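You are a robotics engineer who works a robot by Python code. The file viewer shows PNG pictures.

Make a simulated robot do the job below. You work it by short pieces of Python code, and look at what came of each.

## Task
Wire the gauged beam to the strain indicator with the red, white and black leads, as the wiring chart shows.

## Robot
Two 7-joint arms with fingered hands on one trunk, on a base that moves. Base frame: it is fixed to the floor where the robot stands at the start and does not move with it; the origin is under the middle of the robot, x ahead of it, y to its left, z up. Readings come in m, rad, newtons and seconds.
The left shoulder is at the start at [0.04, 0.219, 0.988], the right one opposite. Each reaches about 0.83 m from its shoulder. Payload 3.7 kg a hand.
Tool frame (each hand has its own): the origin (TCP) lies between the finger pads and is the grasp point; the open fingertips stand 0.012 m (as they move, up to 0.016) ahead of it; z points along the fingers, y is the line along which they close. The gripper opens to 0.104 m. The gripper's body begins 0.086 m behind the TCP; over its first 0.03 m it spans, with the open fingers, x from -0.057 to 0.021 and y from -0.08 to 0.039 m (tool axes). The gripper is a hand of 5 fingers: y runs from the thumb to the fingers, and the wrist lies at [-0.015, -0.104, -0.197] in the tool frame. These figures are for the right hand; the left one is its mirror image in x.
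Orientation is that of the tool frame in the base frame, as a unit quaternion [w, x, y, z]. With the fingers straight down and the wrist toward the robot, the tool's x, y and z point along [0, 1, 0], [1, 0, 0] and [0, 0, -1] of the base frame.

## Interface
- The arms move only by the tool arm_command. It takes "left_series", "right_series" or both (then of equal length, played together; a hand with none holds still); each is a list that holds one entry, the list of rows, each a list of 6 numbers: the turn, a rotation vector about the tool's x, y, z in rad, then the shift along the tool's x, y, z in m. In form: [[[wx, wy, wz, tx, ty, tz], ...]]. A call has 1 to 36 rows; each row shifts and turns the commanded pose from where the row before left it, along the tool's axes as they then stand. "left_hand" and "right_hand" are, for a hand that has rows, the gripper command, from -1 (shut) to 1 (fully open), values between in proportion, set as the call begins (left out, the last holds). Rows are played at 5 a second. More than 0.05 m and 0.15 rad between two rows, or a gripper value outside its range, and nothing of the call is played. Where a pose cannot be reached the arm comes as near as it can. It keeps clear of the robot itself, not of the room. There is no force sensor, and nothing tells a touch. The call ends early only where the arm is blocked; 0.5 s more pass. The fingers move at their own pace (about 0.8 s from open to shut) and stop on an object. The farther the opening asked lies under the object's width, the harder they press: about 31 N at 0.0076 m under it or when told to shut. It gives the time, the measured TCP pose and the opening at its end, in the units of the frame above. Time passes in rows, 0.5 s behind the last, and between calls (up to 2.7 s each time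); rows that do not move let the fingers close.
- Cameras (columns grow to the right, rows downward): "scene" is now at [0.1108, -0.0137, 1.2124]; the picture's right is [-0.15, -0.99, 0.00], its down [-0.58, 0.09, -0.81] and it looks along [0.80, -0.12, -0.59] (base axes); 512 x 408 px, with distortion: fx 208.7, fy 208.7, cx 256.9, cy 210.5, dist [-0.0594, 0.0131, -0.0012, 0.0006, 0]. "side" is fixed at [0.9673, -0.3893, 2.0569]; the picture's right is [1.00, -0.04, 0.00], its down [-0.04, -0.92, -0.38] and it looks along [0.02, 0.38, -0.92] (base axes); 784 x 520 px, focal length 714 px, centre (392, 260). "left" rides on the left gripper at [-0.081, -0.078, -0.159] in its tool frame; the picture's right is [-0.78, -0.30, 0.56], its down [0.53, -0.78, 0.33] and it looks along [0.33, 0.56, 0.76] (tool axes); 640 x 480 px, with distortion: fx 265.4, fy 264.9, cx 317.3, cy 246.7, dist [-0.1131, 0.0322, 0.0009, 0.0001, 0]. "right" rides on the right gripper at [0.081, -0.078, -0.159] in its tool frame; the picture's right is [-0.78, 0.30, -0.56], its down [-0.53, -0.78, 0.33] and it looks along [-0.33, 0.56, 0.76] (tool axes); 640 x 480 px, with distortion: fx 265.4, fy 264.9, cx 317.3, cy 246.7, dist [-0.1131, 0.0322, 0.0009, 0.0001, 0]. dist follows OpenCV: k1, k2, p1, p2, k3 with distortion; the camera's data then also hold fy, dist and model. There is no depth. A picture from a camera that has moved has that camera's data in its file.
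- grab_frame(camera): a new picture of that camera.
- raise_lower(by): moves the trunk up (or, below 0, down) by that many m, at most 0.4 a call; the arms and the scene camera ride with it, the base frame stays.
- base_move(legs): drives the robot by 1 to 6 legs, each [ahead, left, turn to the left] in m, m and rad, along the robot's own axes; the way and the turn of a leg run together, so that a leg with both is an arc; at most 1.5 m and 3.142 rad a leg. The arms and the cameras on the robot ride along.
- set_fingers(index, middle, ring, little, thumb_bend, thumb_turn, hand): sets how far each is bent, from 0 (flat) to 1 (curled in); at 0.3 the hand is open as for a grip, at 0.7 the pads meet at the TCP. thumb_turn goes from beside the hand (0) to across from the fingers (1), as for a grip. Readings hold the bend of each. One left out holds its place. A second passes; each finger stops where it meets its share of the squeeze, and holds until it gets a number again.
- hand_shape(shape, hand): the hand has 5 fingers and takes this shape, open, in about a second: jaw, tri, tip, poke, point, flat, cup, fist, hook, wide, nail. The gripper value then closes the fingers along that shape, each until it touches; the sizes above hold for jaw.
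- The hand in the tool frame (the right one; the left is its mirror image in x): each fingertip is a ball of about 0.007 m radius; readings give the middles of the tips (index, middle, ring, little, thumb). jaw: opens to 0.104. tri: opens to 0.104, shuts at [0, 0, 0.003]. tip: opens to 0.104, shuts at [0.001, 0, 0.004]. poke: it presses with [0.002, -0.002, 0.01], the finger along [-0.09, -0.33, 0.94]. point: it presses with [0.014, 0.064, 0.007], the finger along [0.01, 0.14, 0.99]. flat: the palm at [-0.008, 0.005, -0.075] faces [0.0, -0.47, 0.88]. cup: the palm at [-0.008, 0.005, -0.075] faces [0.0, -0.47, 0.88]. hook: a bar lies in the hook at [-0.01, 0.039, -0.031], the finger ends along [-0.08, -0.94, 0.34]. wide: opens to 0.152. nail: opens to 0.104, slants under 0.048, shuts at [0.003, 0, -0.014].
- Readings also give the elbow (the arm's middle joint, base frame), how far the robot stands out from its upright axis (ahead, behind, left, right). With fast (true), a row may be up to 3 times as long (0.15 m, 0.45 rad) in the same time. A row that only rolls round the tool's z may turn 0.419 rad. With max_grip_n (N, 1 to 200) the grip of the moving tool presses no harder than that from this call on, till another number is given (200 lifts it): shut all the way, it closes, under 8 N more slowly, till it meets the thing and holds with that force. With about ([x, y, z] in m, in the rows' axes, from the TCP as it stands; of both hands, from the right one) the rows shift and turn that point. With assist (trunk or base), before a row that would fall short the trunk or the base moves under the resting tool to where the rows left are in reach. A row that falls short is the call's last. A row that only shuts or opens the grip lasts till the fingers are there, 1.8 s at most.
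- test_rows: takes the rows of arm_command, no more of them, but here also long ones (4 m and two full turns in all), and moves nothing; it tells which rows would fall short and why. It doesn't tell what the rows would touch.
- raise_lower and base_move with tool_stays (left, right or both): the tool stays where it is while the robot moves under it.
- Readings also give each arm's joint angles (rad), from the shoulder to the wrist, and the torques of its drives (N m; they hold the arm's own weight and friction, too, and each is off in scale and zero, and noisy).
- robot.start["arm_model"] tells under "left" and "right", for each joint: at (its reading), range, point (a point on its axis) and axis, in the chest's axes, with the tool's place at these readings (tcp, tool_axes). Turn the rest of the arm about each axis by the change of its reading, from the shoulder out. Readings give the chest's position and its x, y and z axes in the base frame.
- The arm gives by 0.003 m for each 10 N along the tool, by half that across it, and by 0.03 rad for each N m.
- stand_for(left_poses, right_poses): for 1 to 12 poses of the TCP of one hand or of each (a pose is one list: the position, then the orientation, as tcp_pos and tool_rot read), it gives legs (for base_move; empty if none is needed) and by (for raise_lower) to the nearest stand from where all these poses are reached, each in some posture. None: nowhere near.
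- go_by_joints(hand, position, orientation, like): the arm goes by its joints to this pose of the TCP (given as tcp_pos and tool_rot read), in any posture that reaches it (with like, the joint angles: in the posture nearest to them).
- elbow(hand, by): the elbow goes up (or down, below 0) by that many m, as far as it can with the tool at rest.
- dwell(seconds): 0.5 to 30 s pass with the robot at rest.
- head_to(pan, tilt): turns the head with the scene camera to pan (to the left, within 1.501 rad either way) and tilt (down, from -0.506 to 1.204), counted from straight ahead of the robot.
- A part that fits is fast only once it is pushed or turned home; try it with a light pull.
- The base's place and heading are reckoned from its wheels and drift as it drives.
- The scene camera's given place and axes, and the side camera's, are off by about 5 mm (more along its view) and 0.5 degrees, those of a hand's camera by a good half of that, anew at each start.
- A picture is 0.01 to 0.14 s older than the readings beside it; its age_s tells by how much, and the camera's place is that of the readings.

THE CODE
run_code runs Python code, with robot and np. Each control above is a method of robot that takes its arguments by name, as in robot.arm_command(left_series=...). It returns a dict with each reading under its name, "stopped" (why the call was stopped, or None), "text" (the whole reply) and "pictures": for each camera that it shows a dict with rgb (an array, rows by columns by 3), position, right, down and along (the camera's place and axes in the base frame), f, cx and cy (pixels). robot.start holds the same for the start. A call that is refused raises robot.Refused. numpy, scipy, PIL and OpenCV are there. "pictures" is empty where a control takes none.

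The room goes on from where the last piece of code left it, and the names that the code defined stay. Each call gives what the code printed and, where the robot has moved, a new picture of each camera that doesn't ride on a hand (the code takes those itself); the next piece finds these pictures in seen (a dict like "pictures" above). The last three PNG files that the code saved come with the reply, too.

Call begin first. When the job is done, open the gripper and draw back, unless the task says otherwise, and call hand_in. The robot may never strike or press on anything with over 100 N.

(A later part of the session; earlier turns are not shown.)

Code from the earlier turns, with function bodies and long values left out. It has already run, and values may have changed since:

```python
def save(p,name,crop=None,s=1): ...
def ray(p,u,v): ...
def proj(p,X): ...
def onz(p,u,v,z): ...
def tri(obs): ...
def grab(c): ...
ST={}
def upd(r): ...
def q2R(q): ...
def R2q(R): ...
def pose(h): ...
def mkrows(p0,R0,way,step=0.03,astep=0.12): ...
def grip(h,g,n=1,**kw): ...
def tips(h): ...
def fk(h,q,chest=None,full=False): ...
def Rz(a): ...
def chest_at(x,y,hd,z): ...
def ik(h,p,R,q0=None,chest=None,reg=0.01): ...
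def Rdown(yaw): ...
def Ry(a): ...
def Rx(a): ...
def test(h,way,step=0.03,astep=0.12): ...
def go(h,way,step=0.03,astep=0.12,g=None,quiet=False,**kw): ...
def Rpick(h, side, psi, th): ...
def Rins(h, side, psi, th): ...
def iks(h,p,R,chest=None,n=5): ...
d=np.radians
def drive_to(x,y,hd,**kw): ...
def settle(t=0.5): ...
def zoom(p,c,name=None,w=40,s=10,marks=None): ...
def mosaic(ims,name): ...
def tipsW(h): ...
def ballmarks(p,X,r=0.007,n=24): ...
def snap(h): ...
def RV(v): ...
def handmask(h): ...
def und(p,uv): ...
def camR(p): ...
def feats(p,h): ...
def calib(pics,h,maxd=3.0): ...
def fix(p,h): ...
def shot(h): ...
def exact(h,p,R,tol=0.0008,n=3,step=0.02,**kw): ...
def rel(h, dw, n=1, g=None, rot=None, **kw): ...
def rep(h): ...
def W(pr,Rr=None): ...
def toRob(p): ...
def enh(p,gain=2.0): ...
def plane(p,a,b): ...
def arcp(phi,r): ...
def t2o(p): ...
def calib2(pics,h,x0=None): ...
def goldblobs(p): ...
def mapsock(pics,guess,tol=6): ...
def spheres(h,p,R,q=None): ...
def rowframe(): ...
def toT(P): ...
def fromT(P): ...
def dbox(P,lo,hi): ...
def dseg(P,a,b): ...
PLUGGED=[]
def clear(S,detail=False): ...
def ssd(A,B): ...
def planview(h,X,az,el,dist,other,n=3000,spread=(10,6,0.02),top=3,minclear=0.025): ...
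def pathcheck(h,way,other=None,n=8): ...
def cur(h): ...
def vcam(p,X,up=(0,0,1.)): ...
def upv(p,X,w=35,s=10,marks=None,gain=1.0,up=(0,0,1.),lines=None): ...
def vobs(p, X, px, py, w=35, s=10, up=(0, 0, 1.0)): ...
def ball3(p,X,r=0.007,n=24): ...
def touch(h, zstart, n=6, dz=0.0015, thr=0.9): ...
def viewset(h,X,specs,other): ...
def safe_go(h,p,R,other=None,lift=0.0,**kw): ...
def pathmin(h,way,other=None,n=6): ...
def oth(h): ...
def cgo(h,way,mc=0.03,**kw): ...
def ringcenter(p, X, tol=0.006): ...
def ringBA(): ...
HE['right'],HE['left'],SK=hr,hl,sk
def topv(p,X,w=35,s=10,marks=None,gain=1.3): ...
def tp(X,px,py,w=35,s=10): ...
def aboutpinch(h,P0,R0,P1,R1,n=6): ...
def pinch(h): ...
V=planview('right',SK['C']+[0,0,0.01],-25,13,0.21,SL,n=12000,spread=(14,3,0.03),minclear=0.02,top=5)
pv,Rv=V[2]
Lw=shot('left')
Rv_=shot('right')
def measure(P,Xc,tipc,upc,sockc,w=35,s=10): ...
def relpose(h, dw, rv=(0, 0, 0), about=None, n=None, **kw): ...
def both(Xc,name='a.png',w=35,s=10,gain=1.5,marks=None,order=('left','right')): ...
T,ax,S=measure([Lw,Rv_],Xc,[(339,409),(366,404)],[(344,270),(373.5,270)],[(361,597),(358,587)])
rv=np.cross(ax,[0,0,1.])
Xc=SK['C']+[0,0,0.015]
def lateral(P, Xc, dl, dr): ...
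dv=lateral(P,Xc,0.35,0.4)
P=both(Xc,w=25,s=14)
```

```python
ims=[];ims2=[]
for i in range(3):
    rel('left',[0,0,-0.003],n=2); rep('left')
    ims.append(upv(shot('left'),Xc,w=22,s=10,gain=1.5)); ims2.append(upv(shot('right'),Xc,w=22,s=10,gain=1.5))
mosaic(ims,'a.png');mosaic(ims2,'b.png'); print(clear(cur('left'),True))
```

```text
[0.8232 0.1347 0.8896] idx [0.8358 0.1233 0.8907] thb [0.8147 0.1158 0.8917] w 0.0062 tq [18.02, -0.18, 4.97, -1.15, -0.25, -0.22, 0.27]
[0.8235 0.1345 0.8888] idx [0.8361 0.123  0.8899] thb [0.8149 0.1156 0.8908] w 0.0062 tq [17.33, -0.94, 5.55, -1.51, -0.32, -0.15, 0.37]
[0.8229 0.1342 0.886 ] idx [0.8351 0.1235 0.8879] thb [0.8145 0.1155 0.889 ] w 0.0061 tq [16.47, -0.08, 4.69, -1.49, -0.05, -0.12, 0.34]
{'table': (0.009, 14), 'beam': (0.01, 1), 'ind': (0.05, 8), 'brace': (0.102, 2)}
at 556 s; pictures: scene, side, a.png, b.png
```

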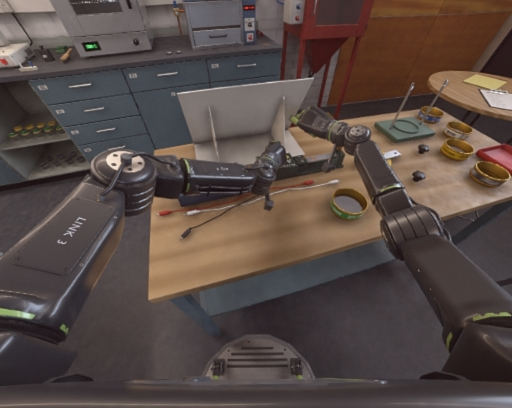

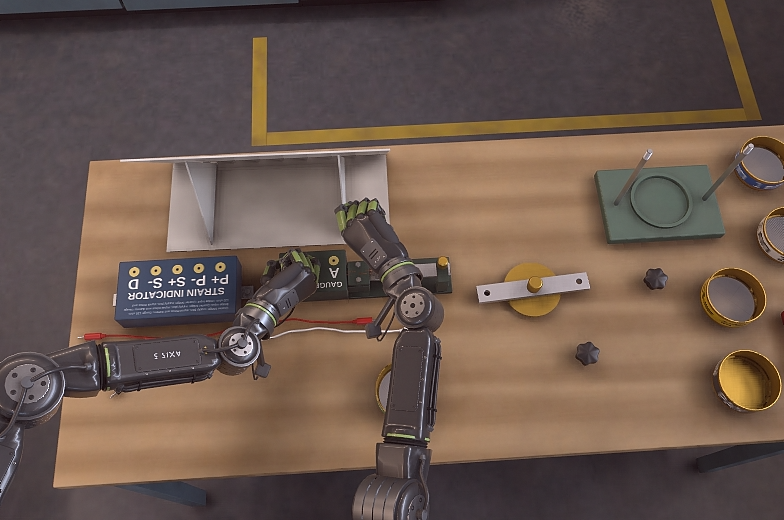

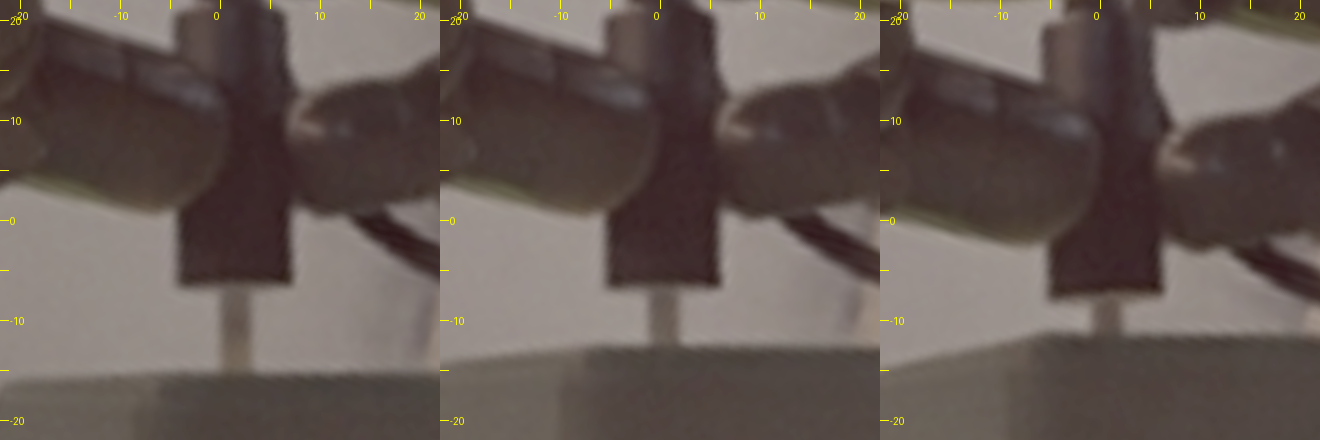

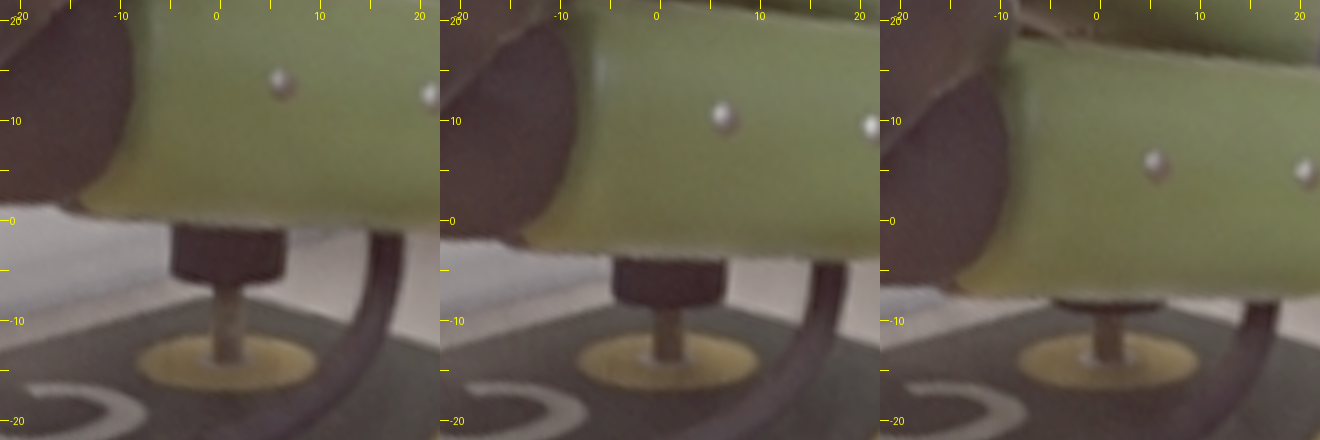

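```python
rel('left',[0,0,0.0015]); 
grip('left',-0.66,n=3); rep('left')
p,R=pose('left'); f=R[:,2].copy(); f[2]=0; f/=np.linalg.norm(f)
rel('left',[0,0,0.021],n=4); rel('left',f*0.0033); rep('left')
Xc=SK['C']+[0,0,0.028]; T=tipsW('left')
P=both(Xc,w=32,s=11,marks=np.array([T[0],T[4],SK['C']]))
```

```text
[0.8224 0.1341 0.886 ] idx [0.842  0.1248 0.889 ] thb [0.8096 0.1147 0.8887] w 0.019 tq [20.06, -0.91, 6.19, -1.43, -0.73, -0.22, 0.21]
[0.8228 0.1379 0.9066] idx [0.8411 0.128  0.9092] thb [0.81   0.1185 0.9093] w 0.0189 tq [20.38, 0.35, 6.52, -1.86, -0.98, -0.25, 0.18]
at 560 s; pictures: scene, side, a.png
```

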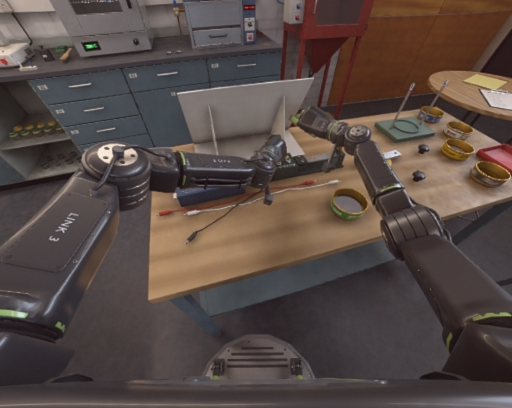

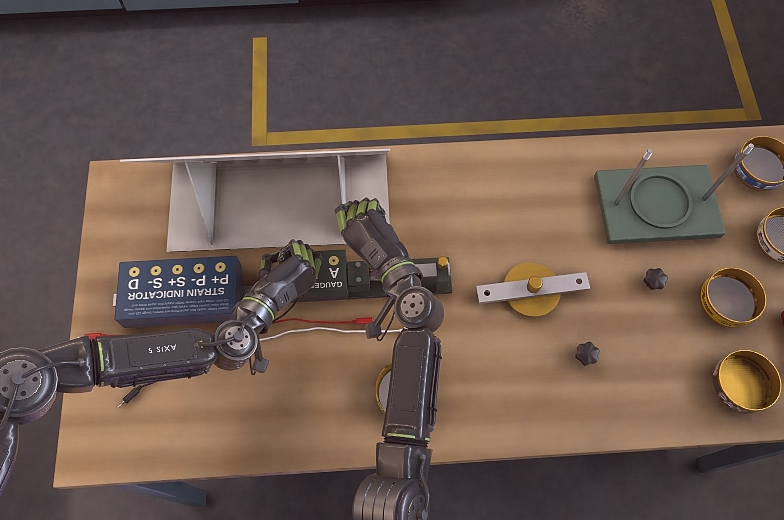

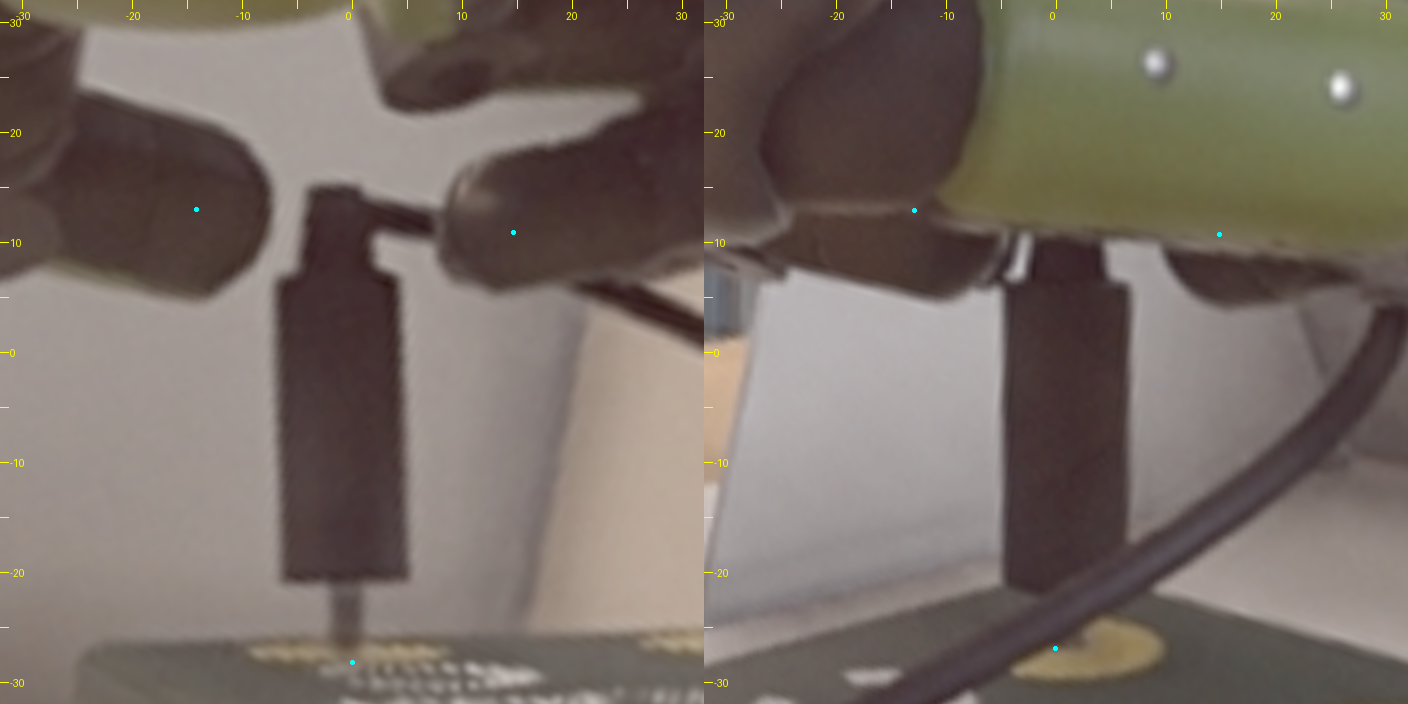

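```python
rel('left',lateral(P,Xc,-1.3,0)+[0,0,0.0005])
grip('left',-1,n=4,max_grip_n=12); rep('left')
Xc=SK['C']+[0,0,0.02]
ims=[upv(shot('left'),Xc,w=27,s=7,gain=1.5)];ims2=[upv(shot('right'),Xc,w=27,s=7,gain=1.5)]
for i in range(3):
    rel('left',[0,0,-0.003],n=2); rep('left')
    ims.append(upv(shot('left'),Xc,w=27,s=7,gain=1.5)); ims2.append(upv(shot('right'),Xc,w=27,s=7,gain=1.5))
mosaic(ims,'a.png');mosaic(ims2,'b.png')
```

```text
[0.8212 0.1386 0.9073] idx [0.8293 0.1261 0.9089] thb [0.8135 0.1196 0.9098] w 0.0023 tq [19.54, -0.64, 5.56, -1.18, -0.46, -0.19, 0.22]
[0.8221 0.1381 0.9065] idx [0.8302 0.1256 0.908 ] thb [0.8147 0.1204 0.9092] w 0.0019 tq [17.0, 0.02, 4.89, -1.07, -0.07, -0.1, 0.35]
[0.8227 0.1378 0.9051] idx [0.8308 0.1253 0.9066] thb [0.8153 0.1201 0.9078] w 0.0011 tq [14.36, -0.29, 4.29, -1.02, 0.57, 0.08, 0.29]
[0.8226 0.1399 0.9048] idx [0.8307 0.1274 0.9063] thb [0.8152 0.1222 0.9074] w 0.0011 tq [12.18, -0.07, 3.15, -0.45, 0.99, 0.07, 0.41]
at 565 s; pictures: scene, side, a.png, b.png
```

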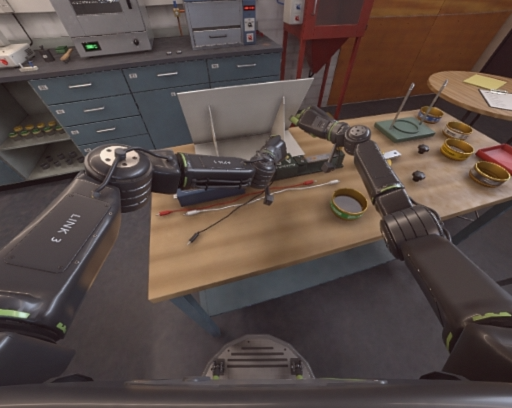

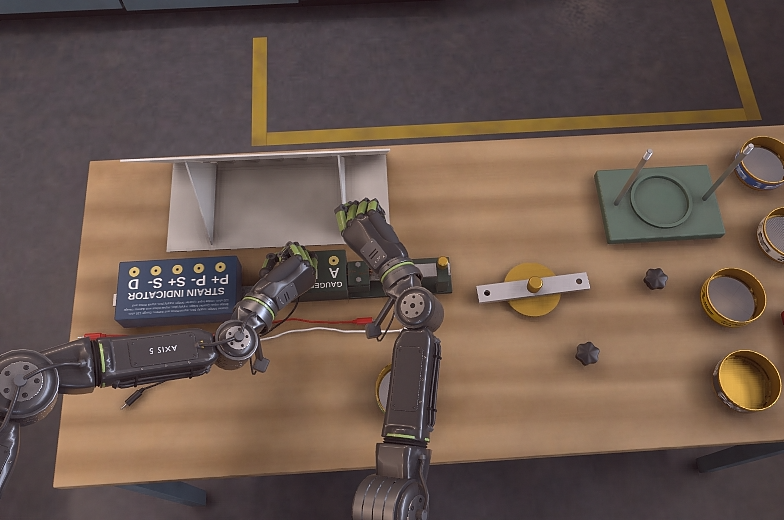

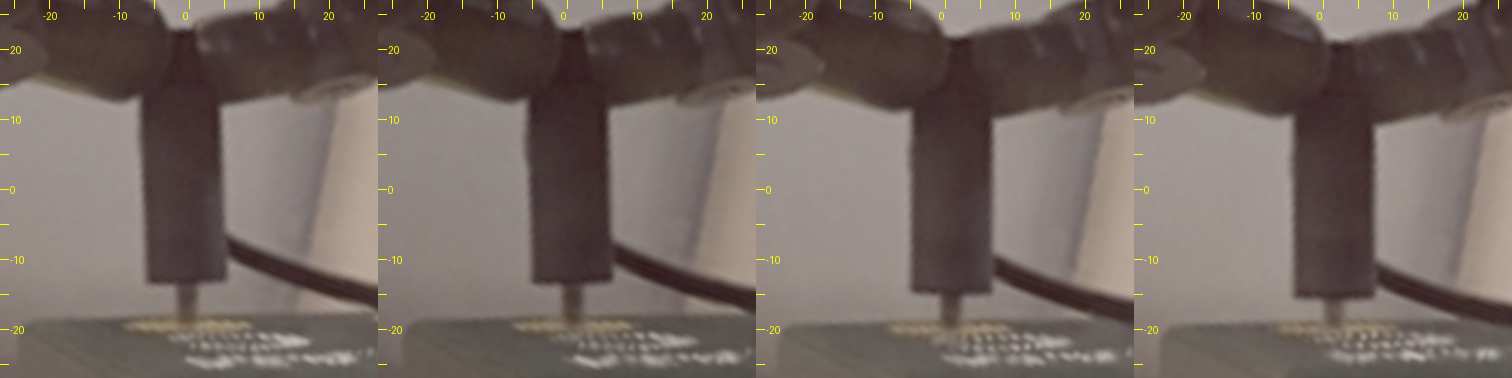

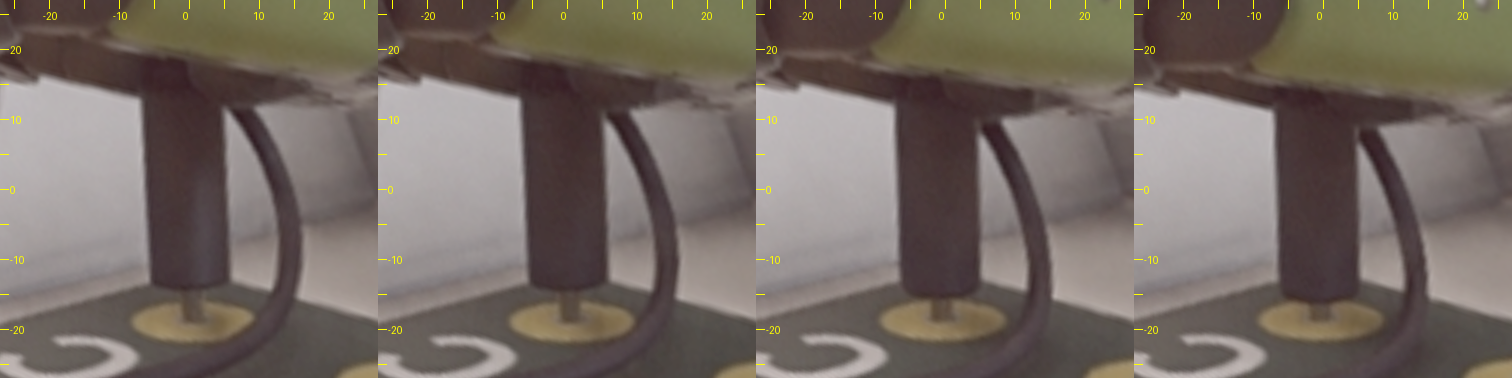

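```python
ims=[];ims2=[]
for i in range(4):
    rel('left',[0,0,-0.003],n=2); rep('left')
    ims.append(upv(shot('left'),Xc,w=27,s=7,gain=1.5)); ims2.append(upv(shot('right'),Xc,w=27,s=7,gain=1.5))
    if ST['left_joint torques'][0]<20.3-0.62*28: break
mosaic(ims,'a.png');mosaic(ims2,'b.png')
```

```text
[0.8225 0.1379 0.9014] idx [0.8306 0.1254 0.903 ] thb [0.8151 0.1202 0.9041] w 0.0012 tq [11.49, 0.57, 3.0, -0.28, 0.76, 0.09, 0.44]
[0.8225 0.1384 0.901 ] idx [0.8306 0.1259 0.9025] thb [0.8151 0.1207 0.9037] w 0.0012 tq [9.4, 0.6, 2.52, 0.13, 1.37, 0.16, 0.47]
[0.8231 0.1383 0.8992] idx [0.8312 0.1258 0.9007] thb [0.8165 0.1205 0.9025] w 0.0012 tq [6.95, 0.3, 1.95, -0.3, 1.84, 0.41, 0.6]
[0.8232 0.1386 0.8987] idx [0.8313 0.1261 0.9002] thb [0.8176 0.1216 0.9029] w 0.0018 tq [2.69, 0.48, -0.1, 1.08, 2.75, 0.56, 0.65]
at 568 s; pictures: scene, side, a.png, b.png
```

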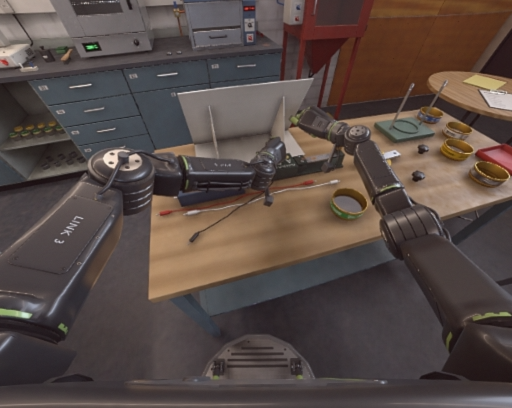

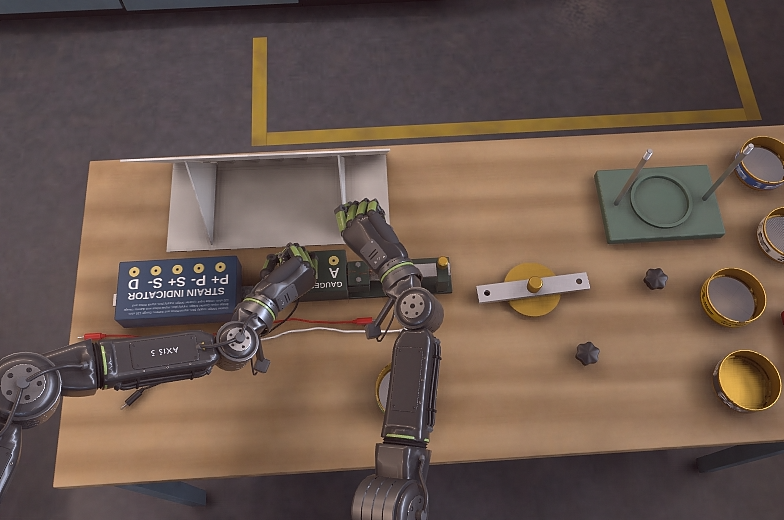

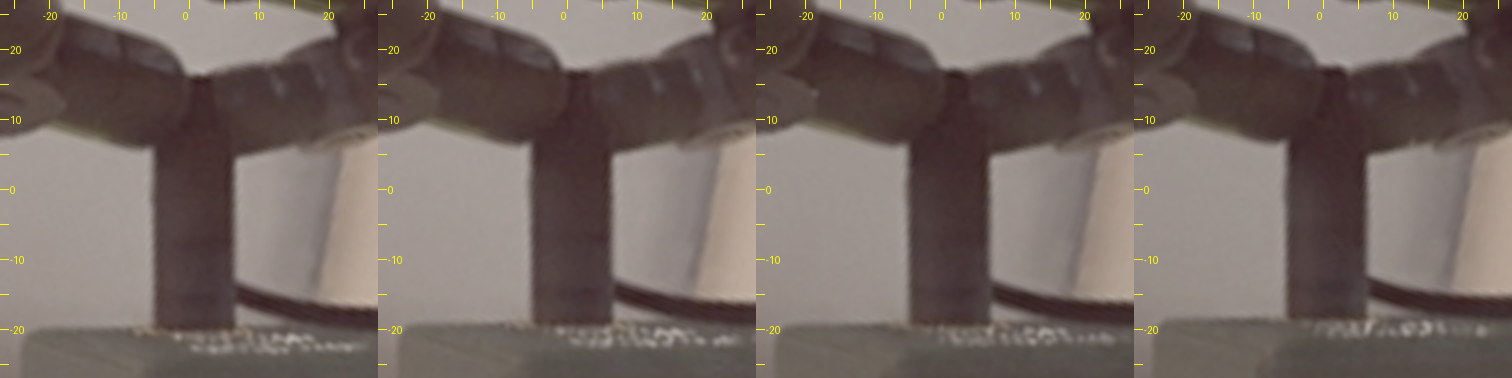

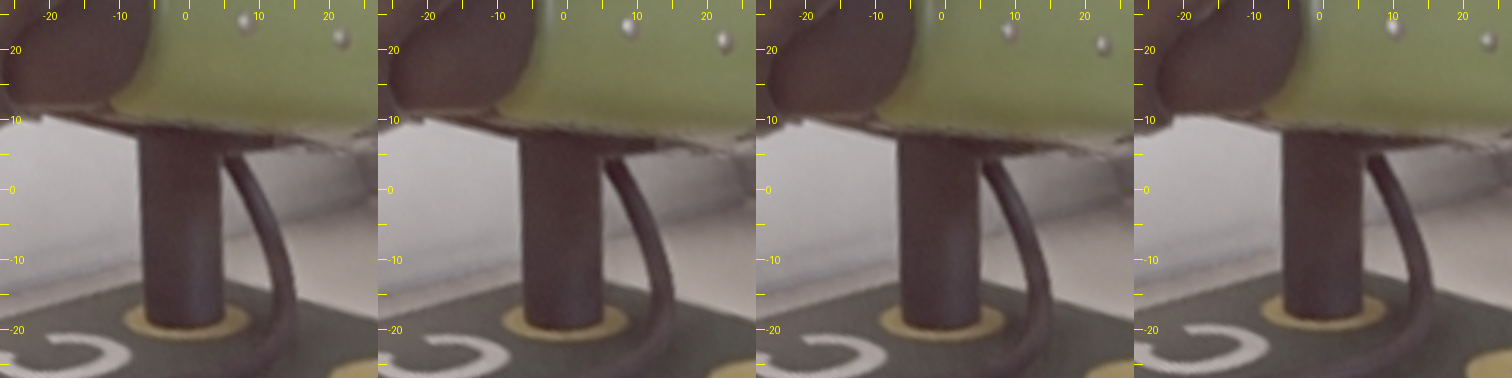

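```python
rel('left',[0,0,0.014],n=4); rep('left')
rel('left',[0,0,0.005],n=2); rep('left')
im1=upv(shot('right'),Xc,w=32,s=7,gain=1.5)
rel('left',[0,0,-0.004],n=1)
grip('left',-0.6,n=3,max_grip_n=5); rep('left')
rel('left',[0,0,0.035],n=4)
im2=upv(shot('right'),Xc,w=32,s=7,gain=1.5); im3=upv(shot('left'),Xc,w=32,s=7,gain=1.5)
mosaic([im1,im2,im3],'a.png'); save(shot('right'),'r.png',s=1.5)
PLUGGED.append('C')
```

```text
[0.8228 0.1381 0.901 ] idx [0.8308 0.1263 0.9024] thb [0.817  0.1203 0.9045] w 0.0008 tq [18.27, 0.54, 5.16, -0.66, -0.13, -0.32, 0.2]
[0.8229 0.1387 0.9059] idx [0.8309 0.1269 0.9073] thb [0.8167 0.121  0.9076] w 0.0 tq [24.13, -0.39, 7.45, -1.69, -1.24, -0.46, 0.09]
[0.8221 0.1377 0.9023] idx [0.8423 0.1296 0.906 ] thb [0.8082 0.12   0.9036] w 0.021 tq [20.94, 0.36, 6.17, -1.89, -0.83, -0.32, 0.17]
at 573 s; pictures: scene, side, a.png, r.png
```

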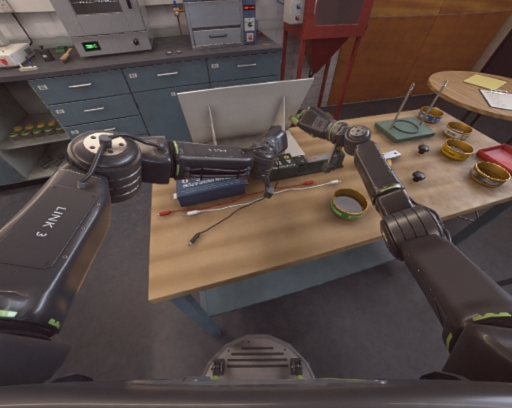

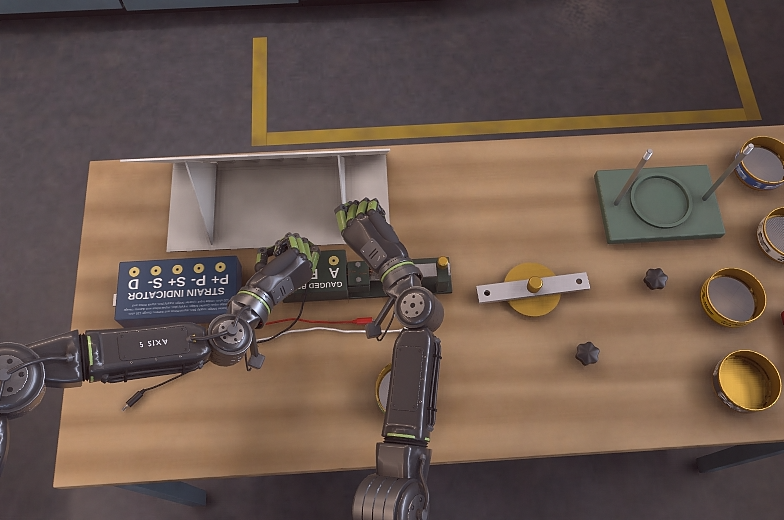

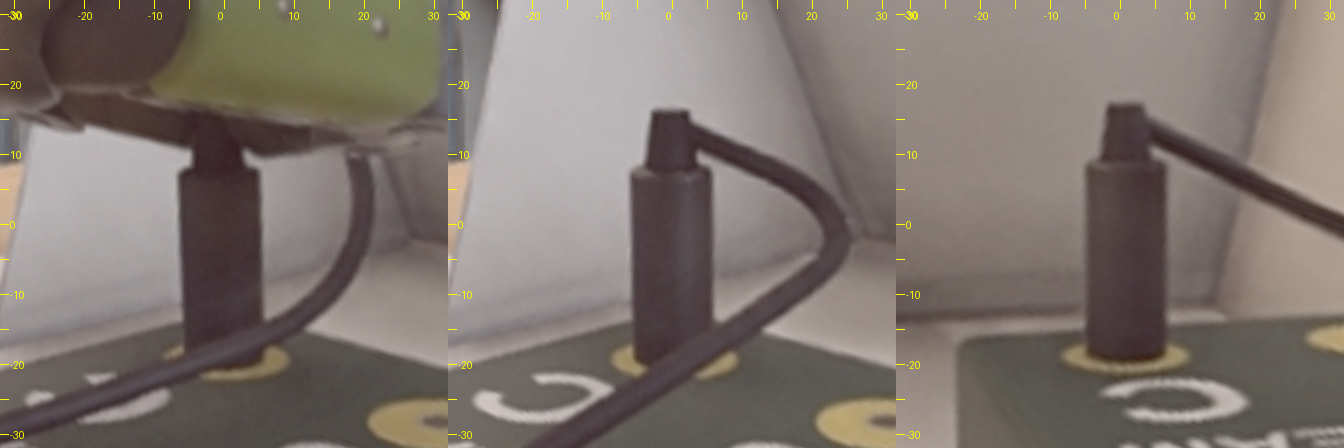

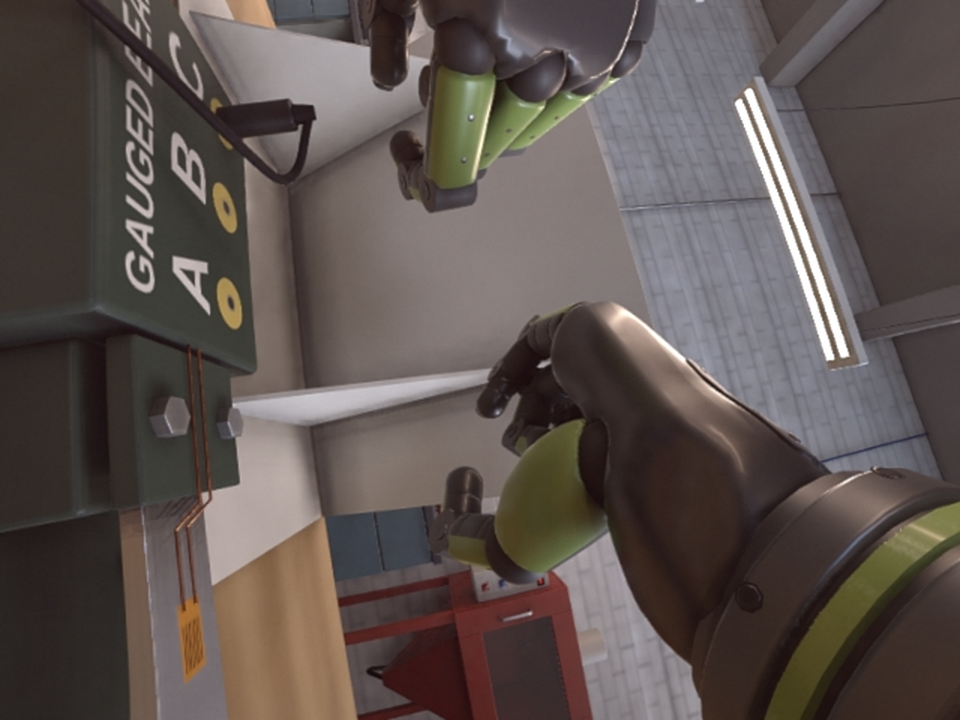

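```python
Rr=Rpick('right','i',d(184),d(15))
print(cgo('right',[(pv+[0.02,-0.06,0.05],Rv),(np.array([1.02,0.06,1.0]),Rr)],mc=0.028))
p,R=pose('left'); Rl0=Rpick('left','i',d(4),d(22))
print(cgo('left',[(p+[0,-0.02,0.03],R),(np.array([0.72,0.04,0.99]),Rl0)],mc=0.02))
settle(); Lw=shot('left'); Rw=shot('right'); save(Lw,'l.png',s=1.5); save(Rw,'r.png',s=1.5); save(grab('side'),'a.png',(60,200,480,480),3)
```

```text
right at [1.0196 0.0594 0.9996] err [-0.0004 -0.0006 -0.0004] 0.007 q [1.346, 0.545, -0.764, 0.979, 1.215, -1.346, 0.084] elbow [1.0842, -0.3128, 1.0791]
True
left at [0.7191 0.0417 0.9888] err [-0.0009  0.0017 -0.0012] 0.002 q [1.47, 0.518, -1.297, 1.646, 0.92, -1.33, 1.499] elbow [0.3692, -0.1733, 1.1056]
True
at 582 s; pictures: scene, side, l.png, r.png, a.png
```

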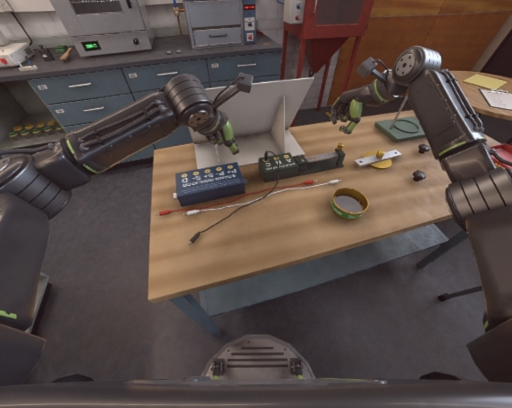

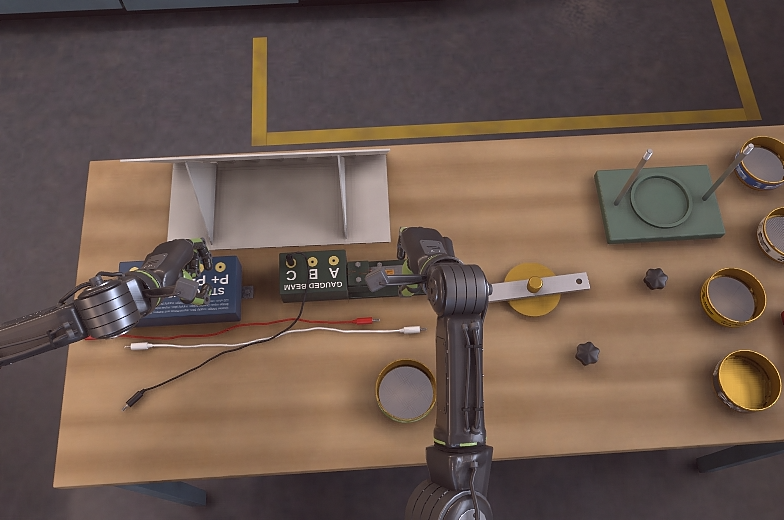

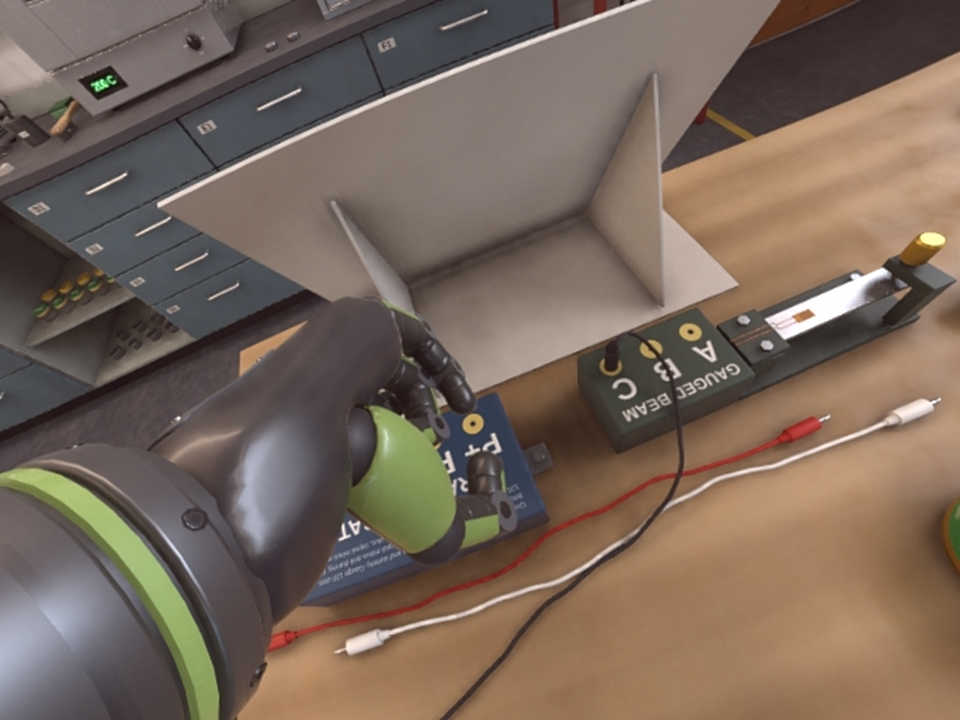

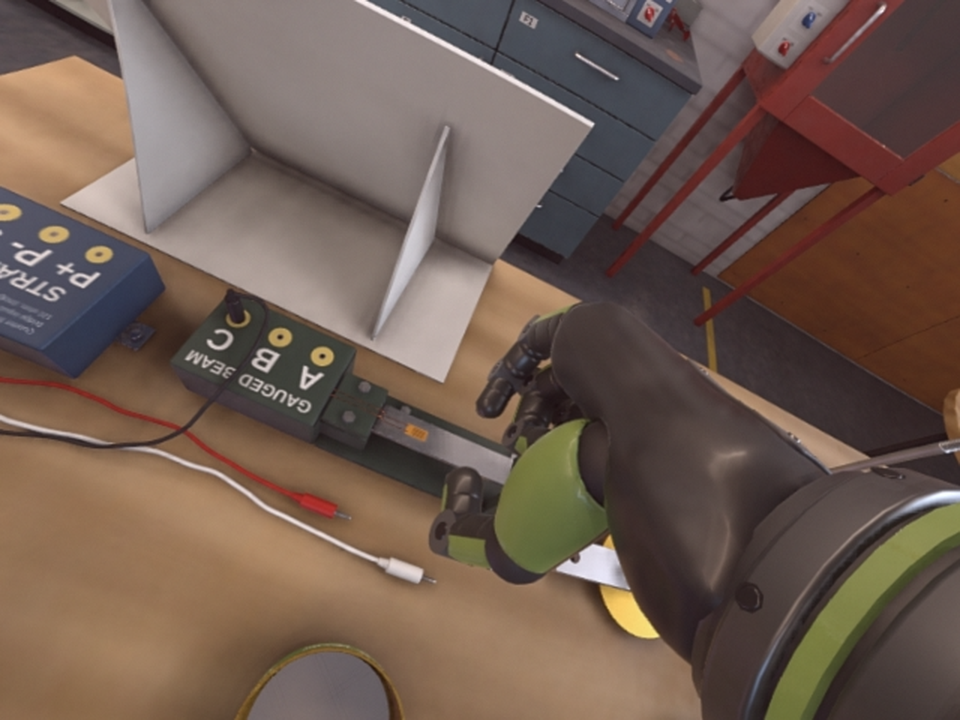

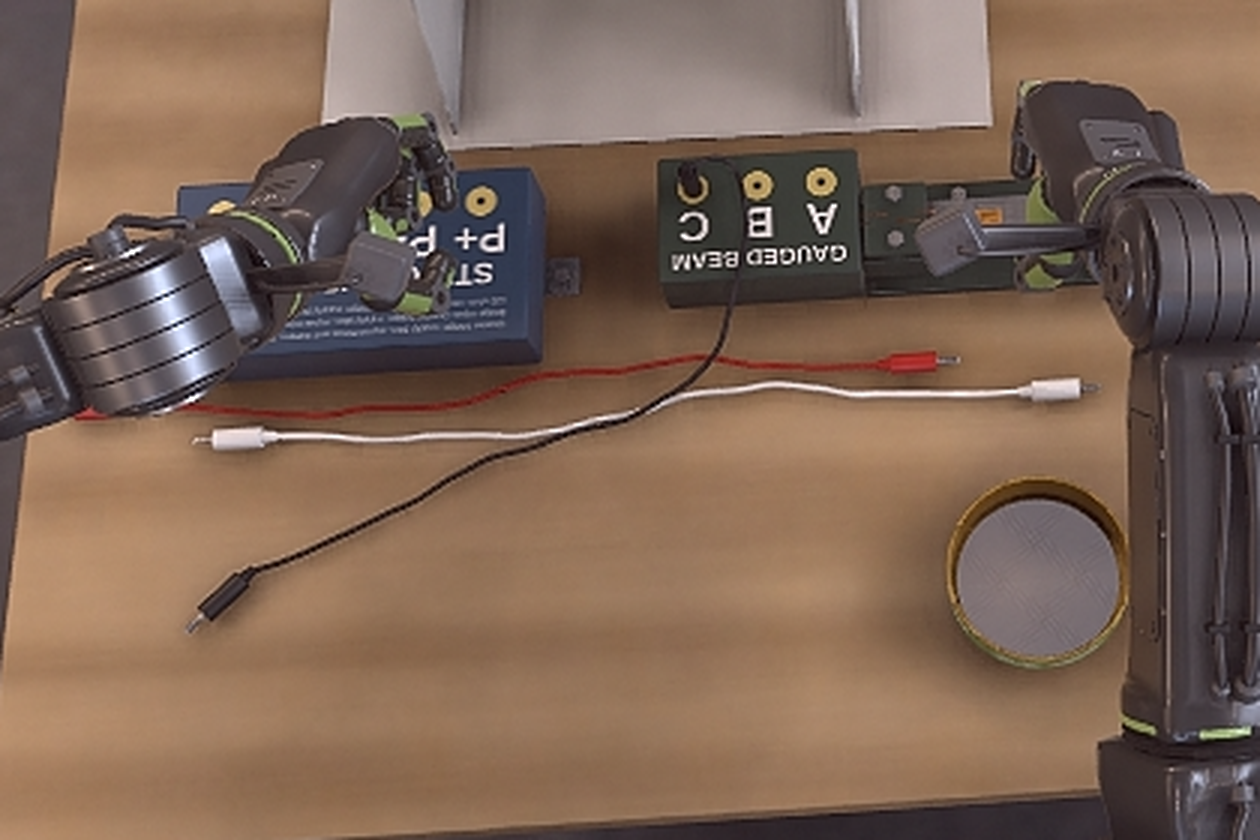

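```python
cL=np.array([(615,340),(632,334),(655,350),(668,370),(676,410),(682,450),(678,480),(655,515)])/1.5
cR=np.array([(236,295),(255,298),(267,312),(256,340),(232,375),(212,400),(185,428),(150,442)])/1.5
def dense(c,n=20): return np.vstack([np.linspace(c[i],c[i+1],n) for i in range(len(c)-1)])
def curve3(pa,ca,pb,cb):
    B=dense(cb); out=[]
    for uv in ca:
        rs=[tri([(pa,*uv),(pb,*b)]) for b in B]; ok=[(sum(e),X) for X,e in rs if 0.815<X[2]<1.0]
        if ok: e,X=min(ok,key=lambda t:t[0]); out.append(X); print(X,round(e,4))
    return np.array(out)
curve3(Lw,cL,Rw,cR)
upd(robot.hand_shape(shape='point',hand='right')); print(tips('right'))
```

```text
[0.8304 0.132  0.8902] 0.0
[0.8379 0.1206 0.9093] 0.0
[0.8557 0.1124 0.8882] 0.0004
[0.8582 0.0948 0.8842] 0.0008
[0.8542 0.0676 0.8678] 0.0004
[0.848  0.0399 0.8548] 0.0002
[0.8373 0.0213 0.8461] 0.0
[0.8165 0.0098 0.8164] 0.0068
[[ 0.0142  0.0666 -0.002 ]
 [-0.01   -0.0083 -0.0525]
 [-0.0251 -0.0092 -0.0575]
 [-0.0372 -0.0112 -0.0611]
 [ 0.019   0.0321 -0.0269]]
at 583 s; pictures: scene, side
```

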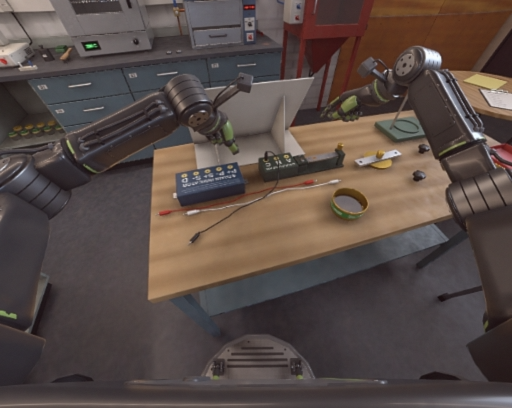

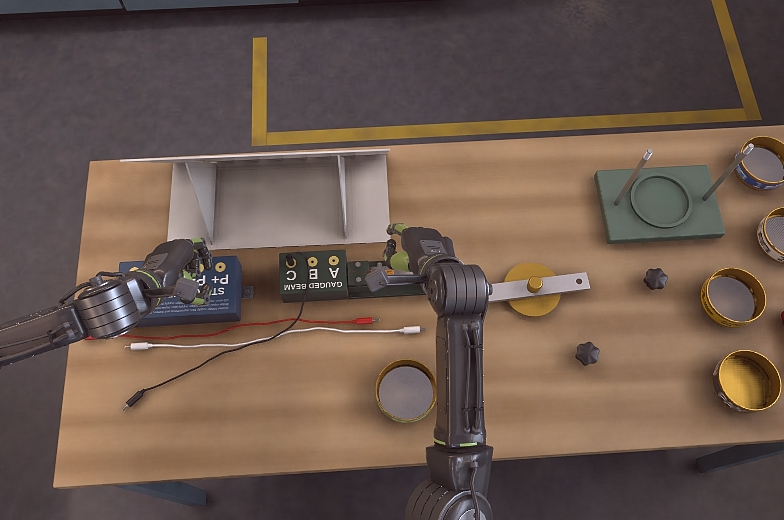

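```python
go('left',[(np.array([0.55,0.0,1.02]),Rl0)])
PT=np.array([0.0142,0.0666,-0.002]); Rs=Rdown(d(95))@Rx(-d(8))
def ptp(x,y,z): return (np.array([x,y,z])-Rs@PT,Rs)
way=[ptp(0.888,0.097,0.93),ptp(0.888,0.097,0.88)]
pathcheck('right',way+[ptp(0.79,0.088,0.88)],oth('left') if False else cur('left'))
go('right',way,step=0.02); print(tipsW('right')[[0,4]])
save(shot('right'),'r.png',s=1.5)
```

```text
left at [ 0.55   -0.0034  1.019 ] err [ 0.     -0.0034 -0.001 ] 0.002 q [1.457, 1.044, -1.171, 1.991, 1.148, -1.311, 1.323] elbow [0.2276, -0.2509, 1.1128]
path right clear {'beam': (0.018, 0), 'table': (0.051, 8), 'sieve': (0.062, 8), 'plugC': (0.076, 3)} other 0.15 ikerr 0.0 qend [ 1.04  0.37 -1.05  1.58  0.54 -1.25  0.74]
right at [0.909  0.0337 0.8684] err [ 0.0011  0.0009 -0.0004] 0.004 q [1.03, 0.564, -0.986, 1.534, 0.702, -1.114, 0.553] elbow [1.0816, -0.3484, 0.9921]
[[0.8892 0.0951 0.8775]
 [0.8895 0.0575 0.8996]]
at 589 s; pictures: scene, side, r.png
```

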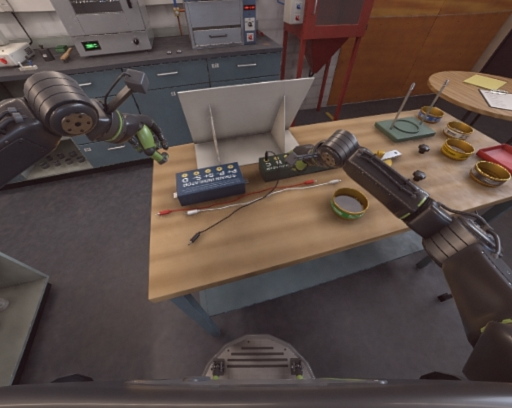

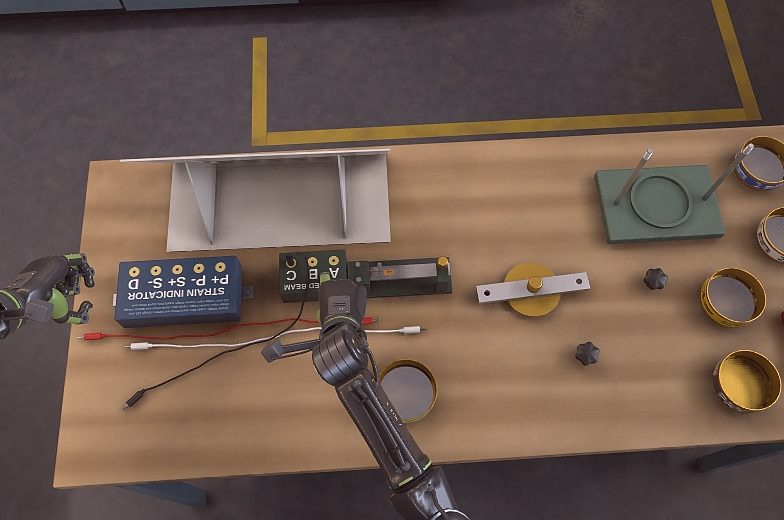

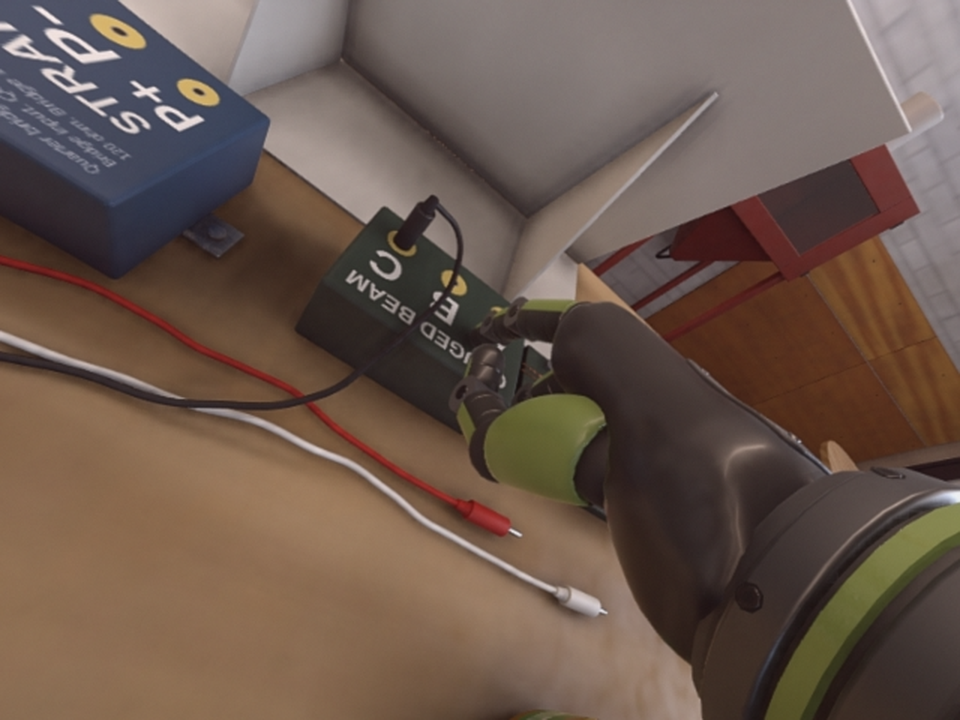

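```python
rel('right',[0,0,0.003])
rel('right',[-0.10,-0.011,0],n=12); print(tipsW('right')[0],ST['right_joint torques'])
A=shot('right')
rel('right',[0.02,0,0.05],n=4); rel('right',[0.08,0.0,0.02],n=4)
B=shot('right'); save(A,'a.png',s=1.5); save(B,'b.png',s=1.5)
```

```text
[0.7893 0.0835 0.8807] [16.14, -0.33, 4.55, 2.1, -0.32, 1.07, -0.09]
at 595 s; pictures: scene, side, a.png, b.png
```

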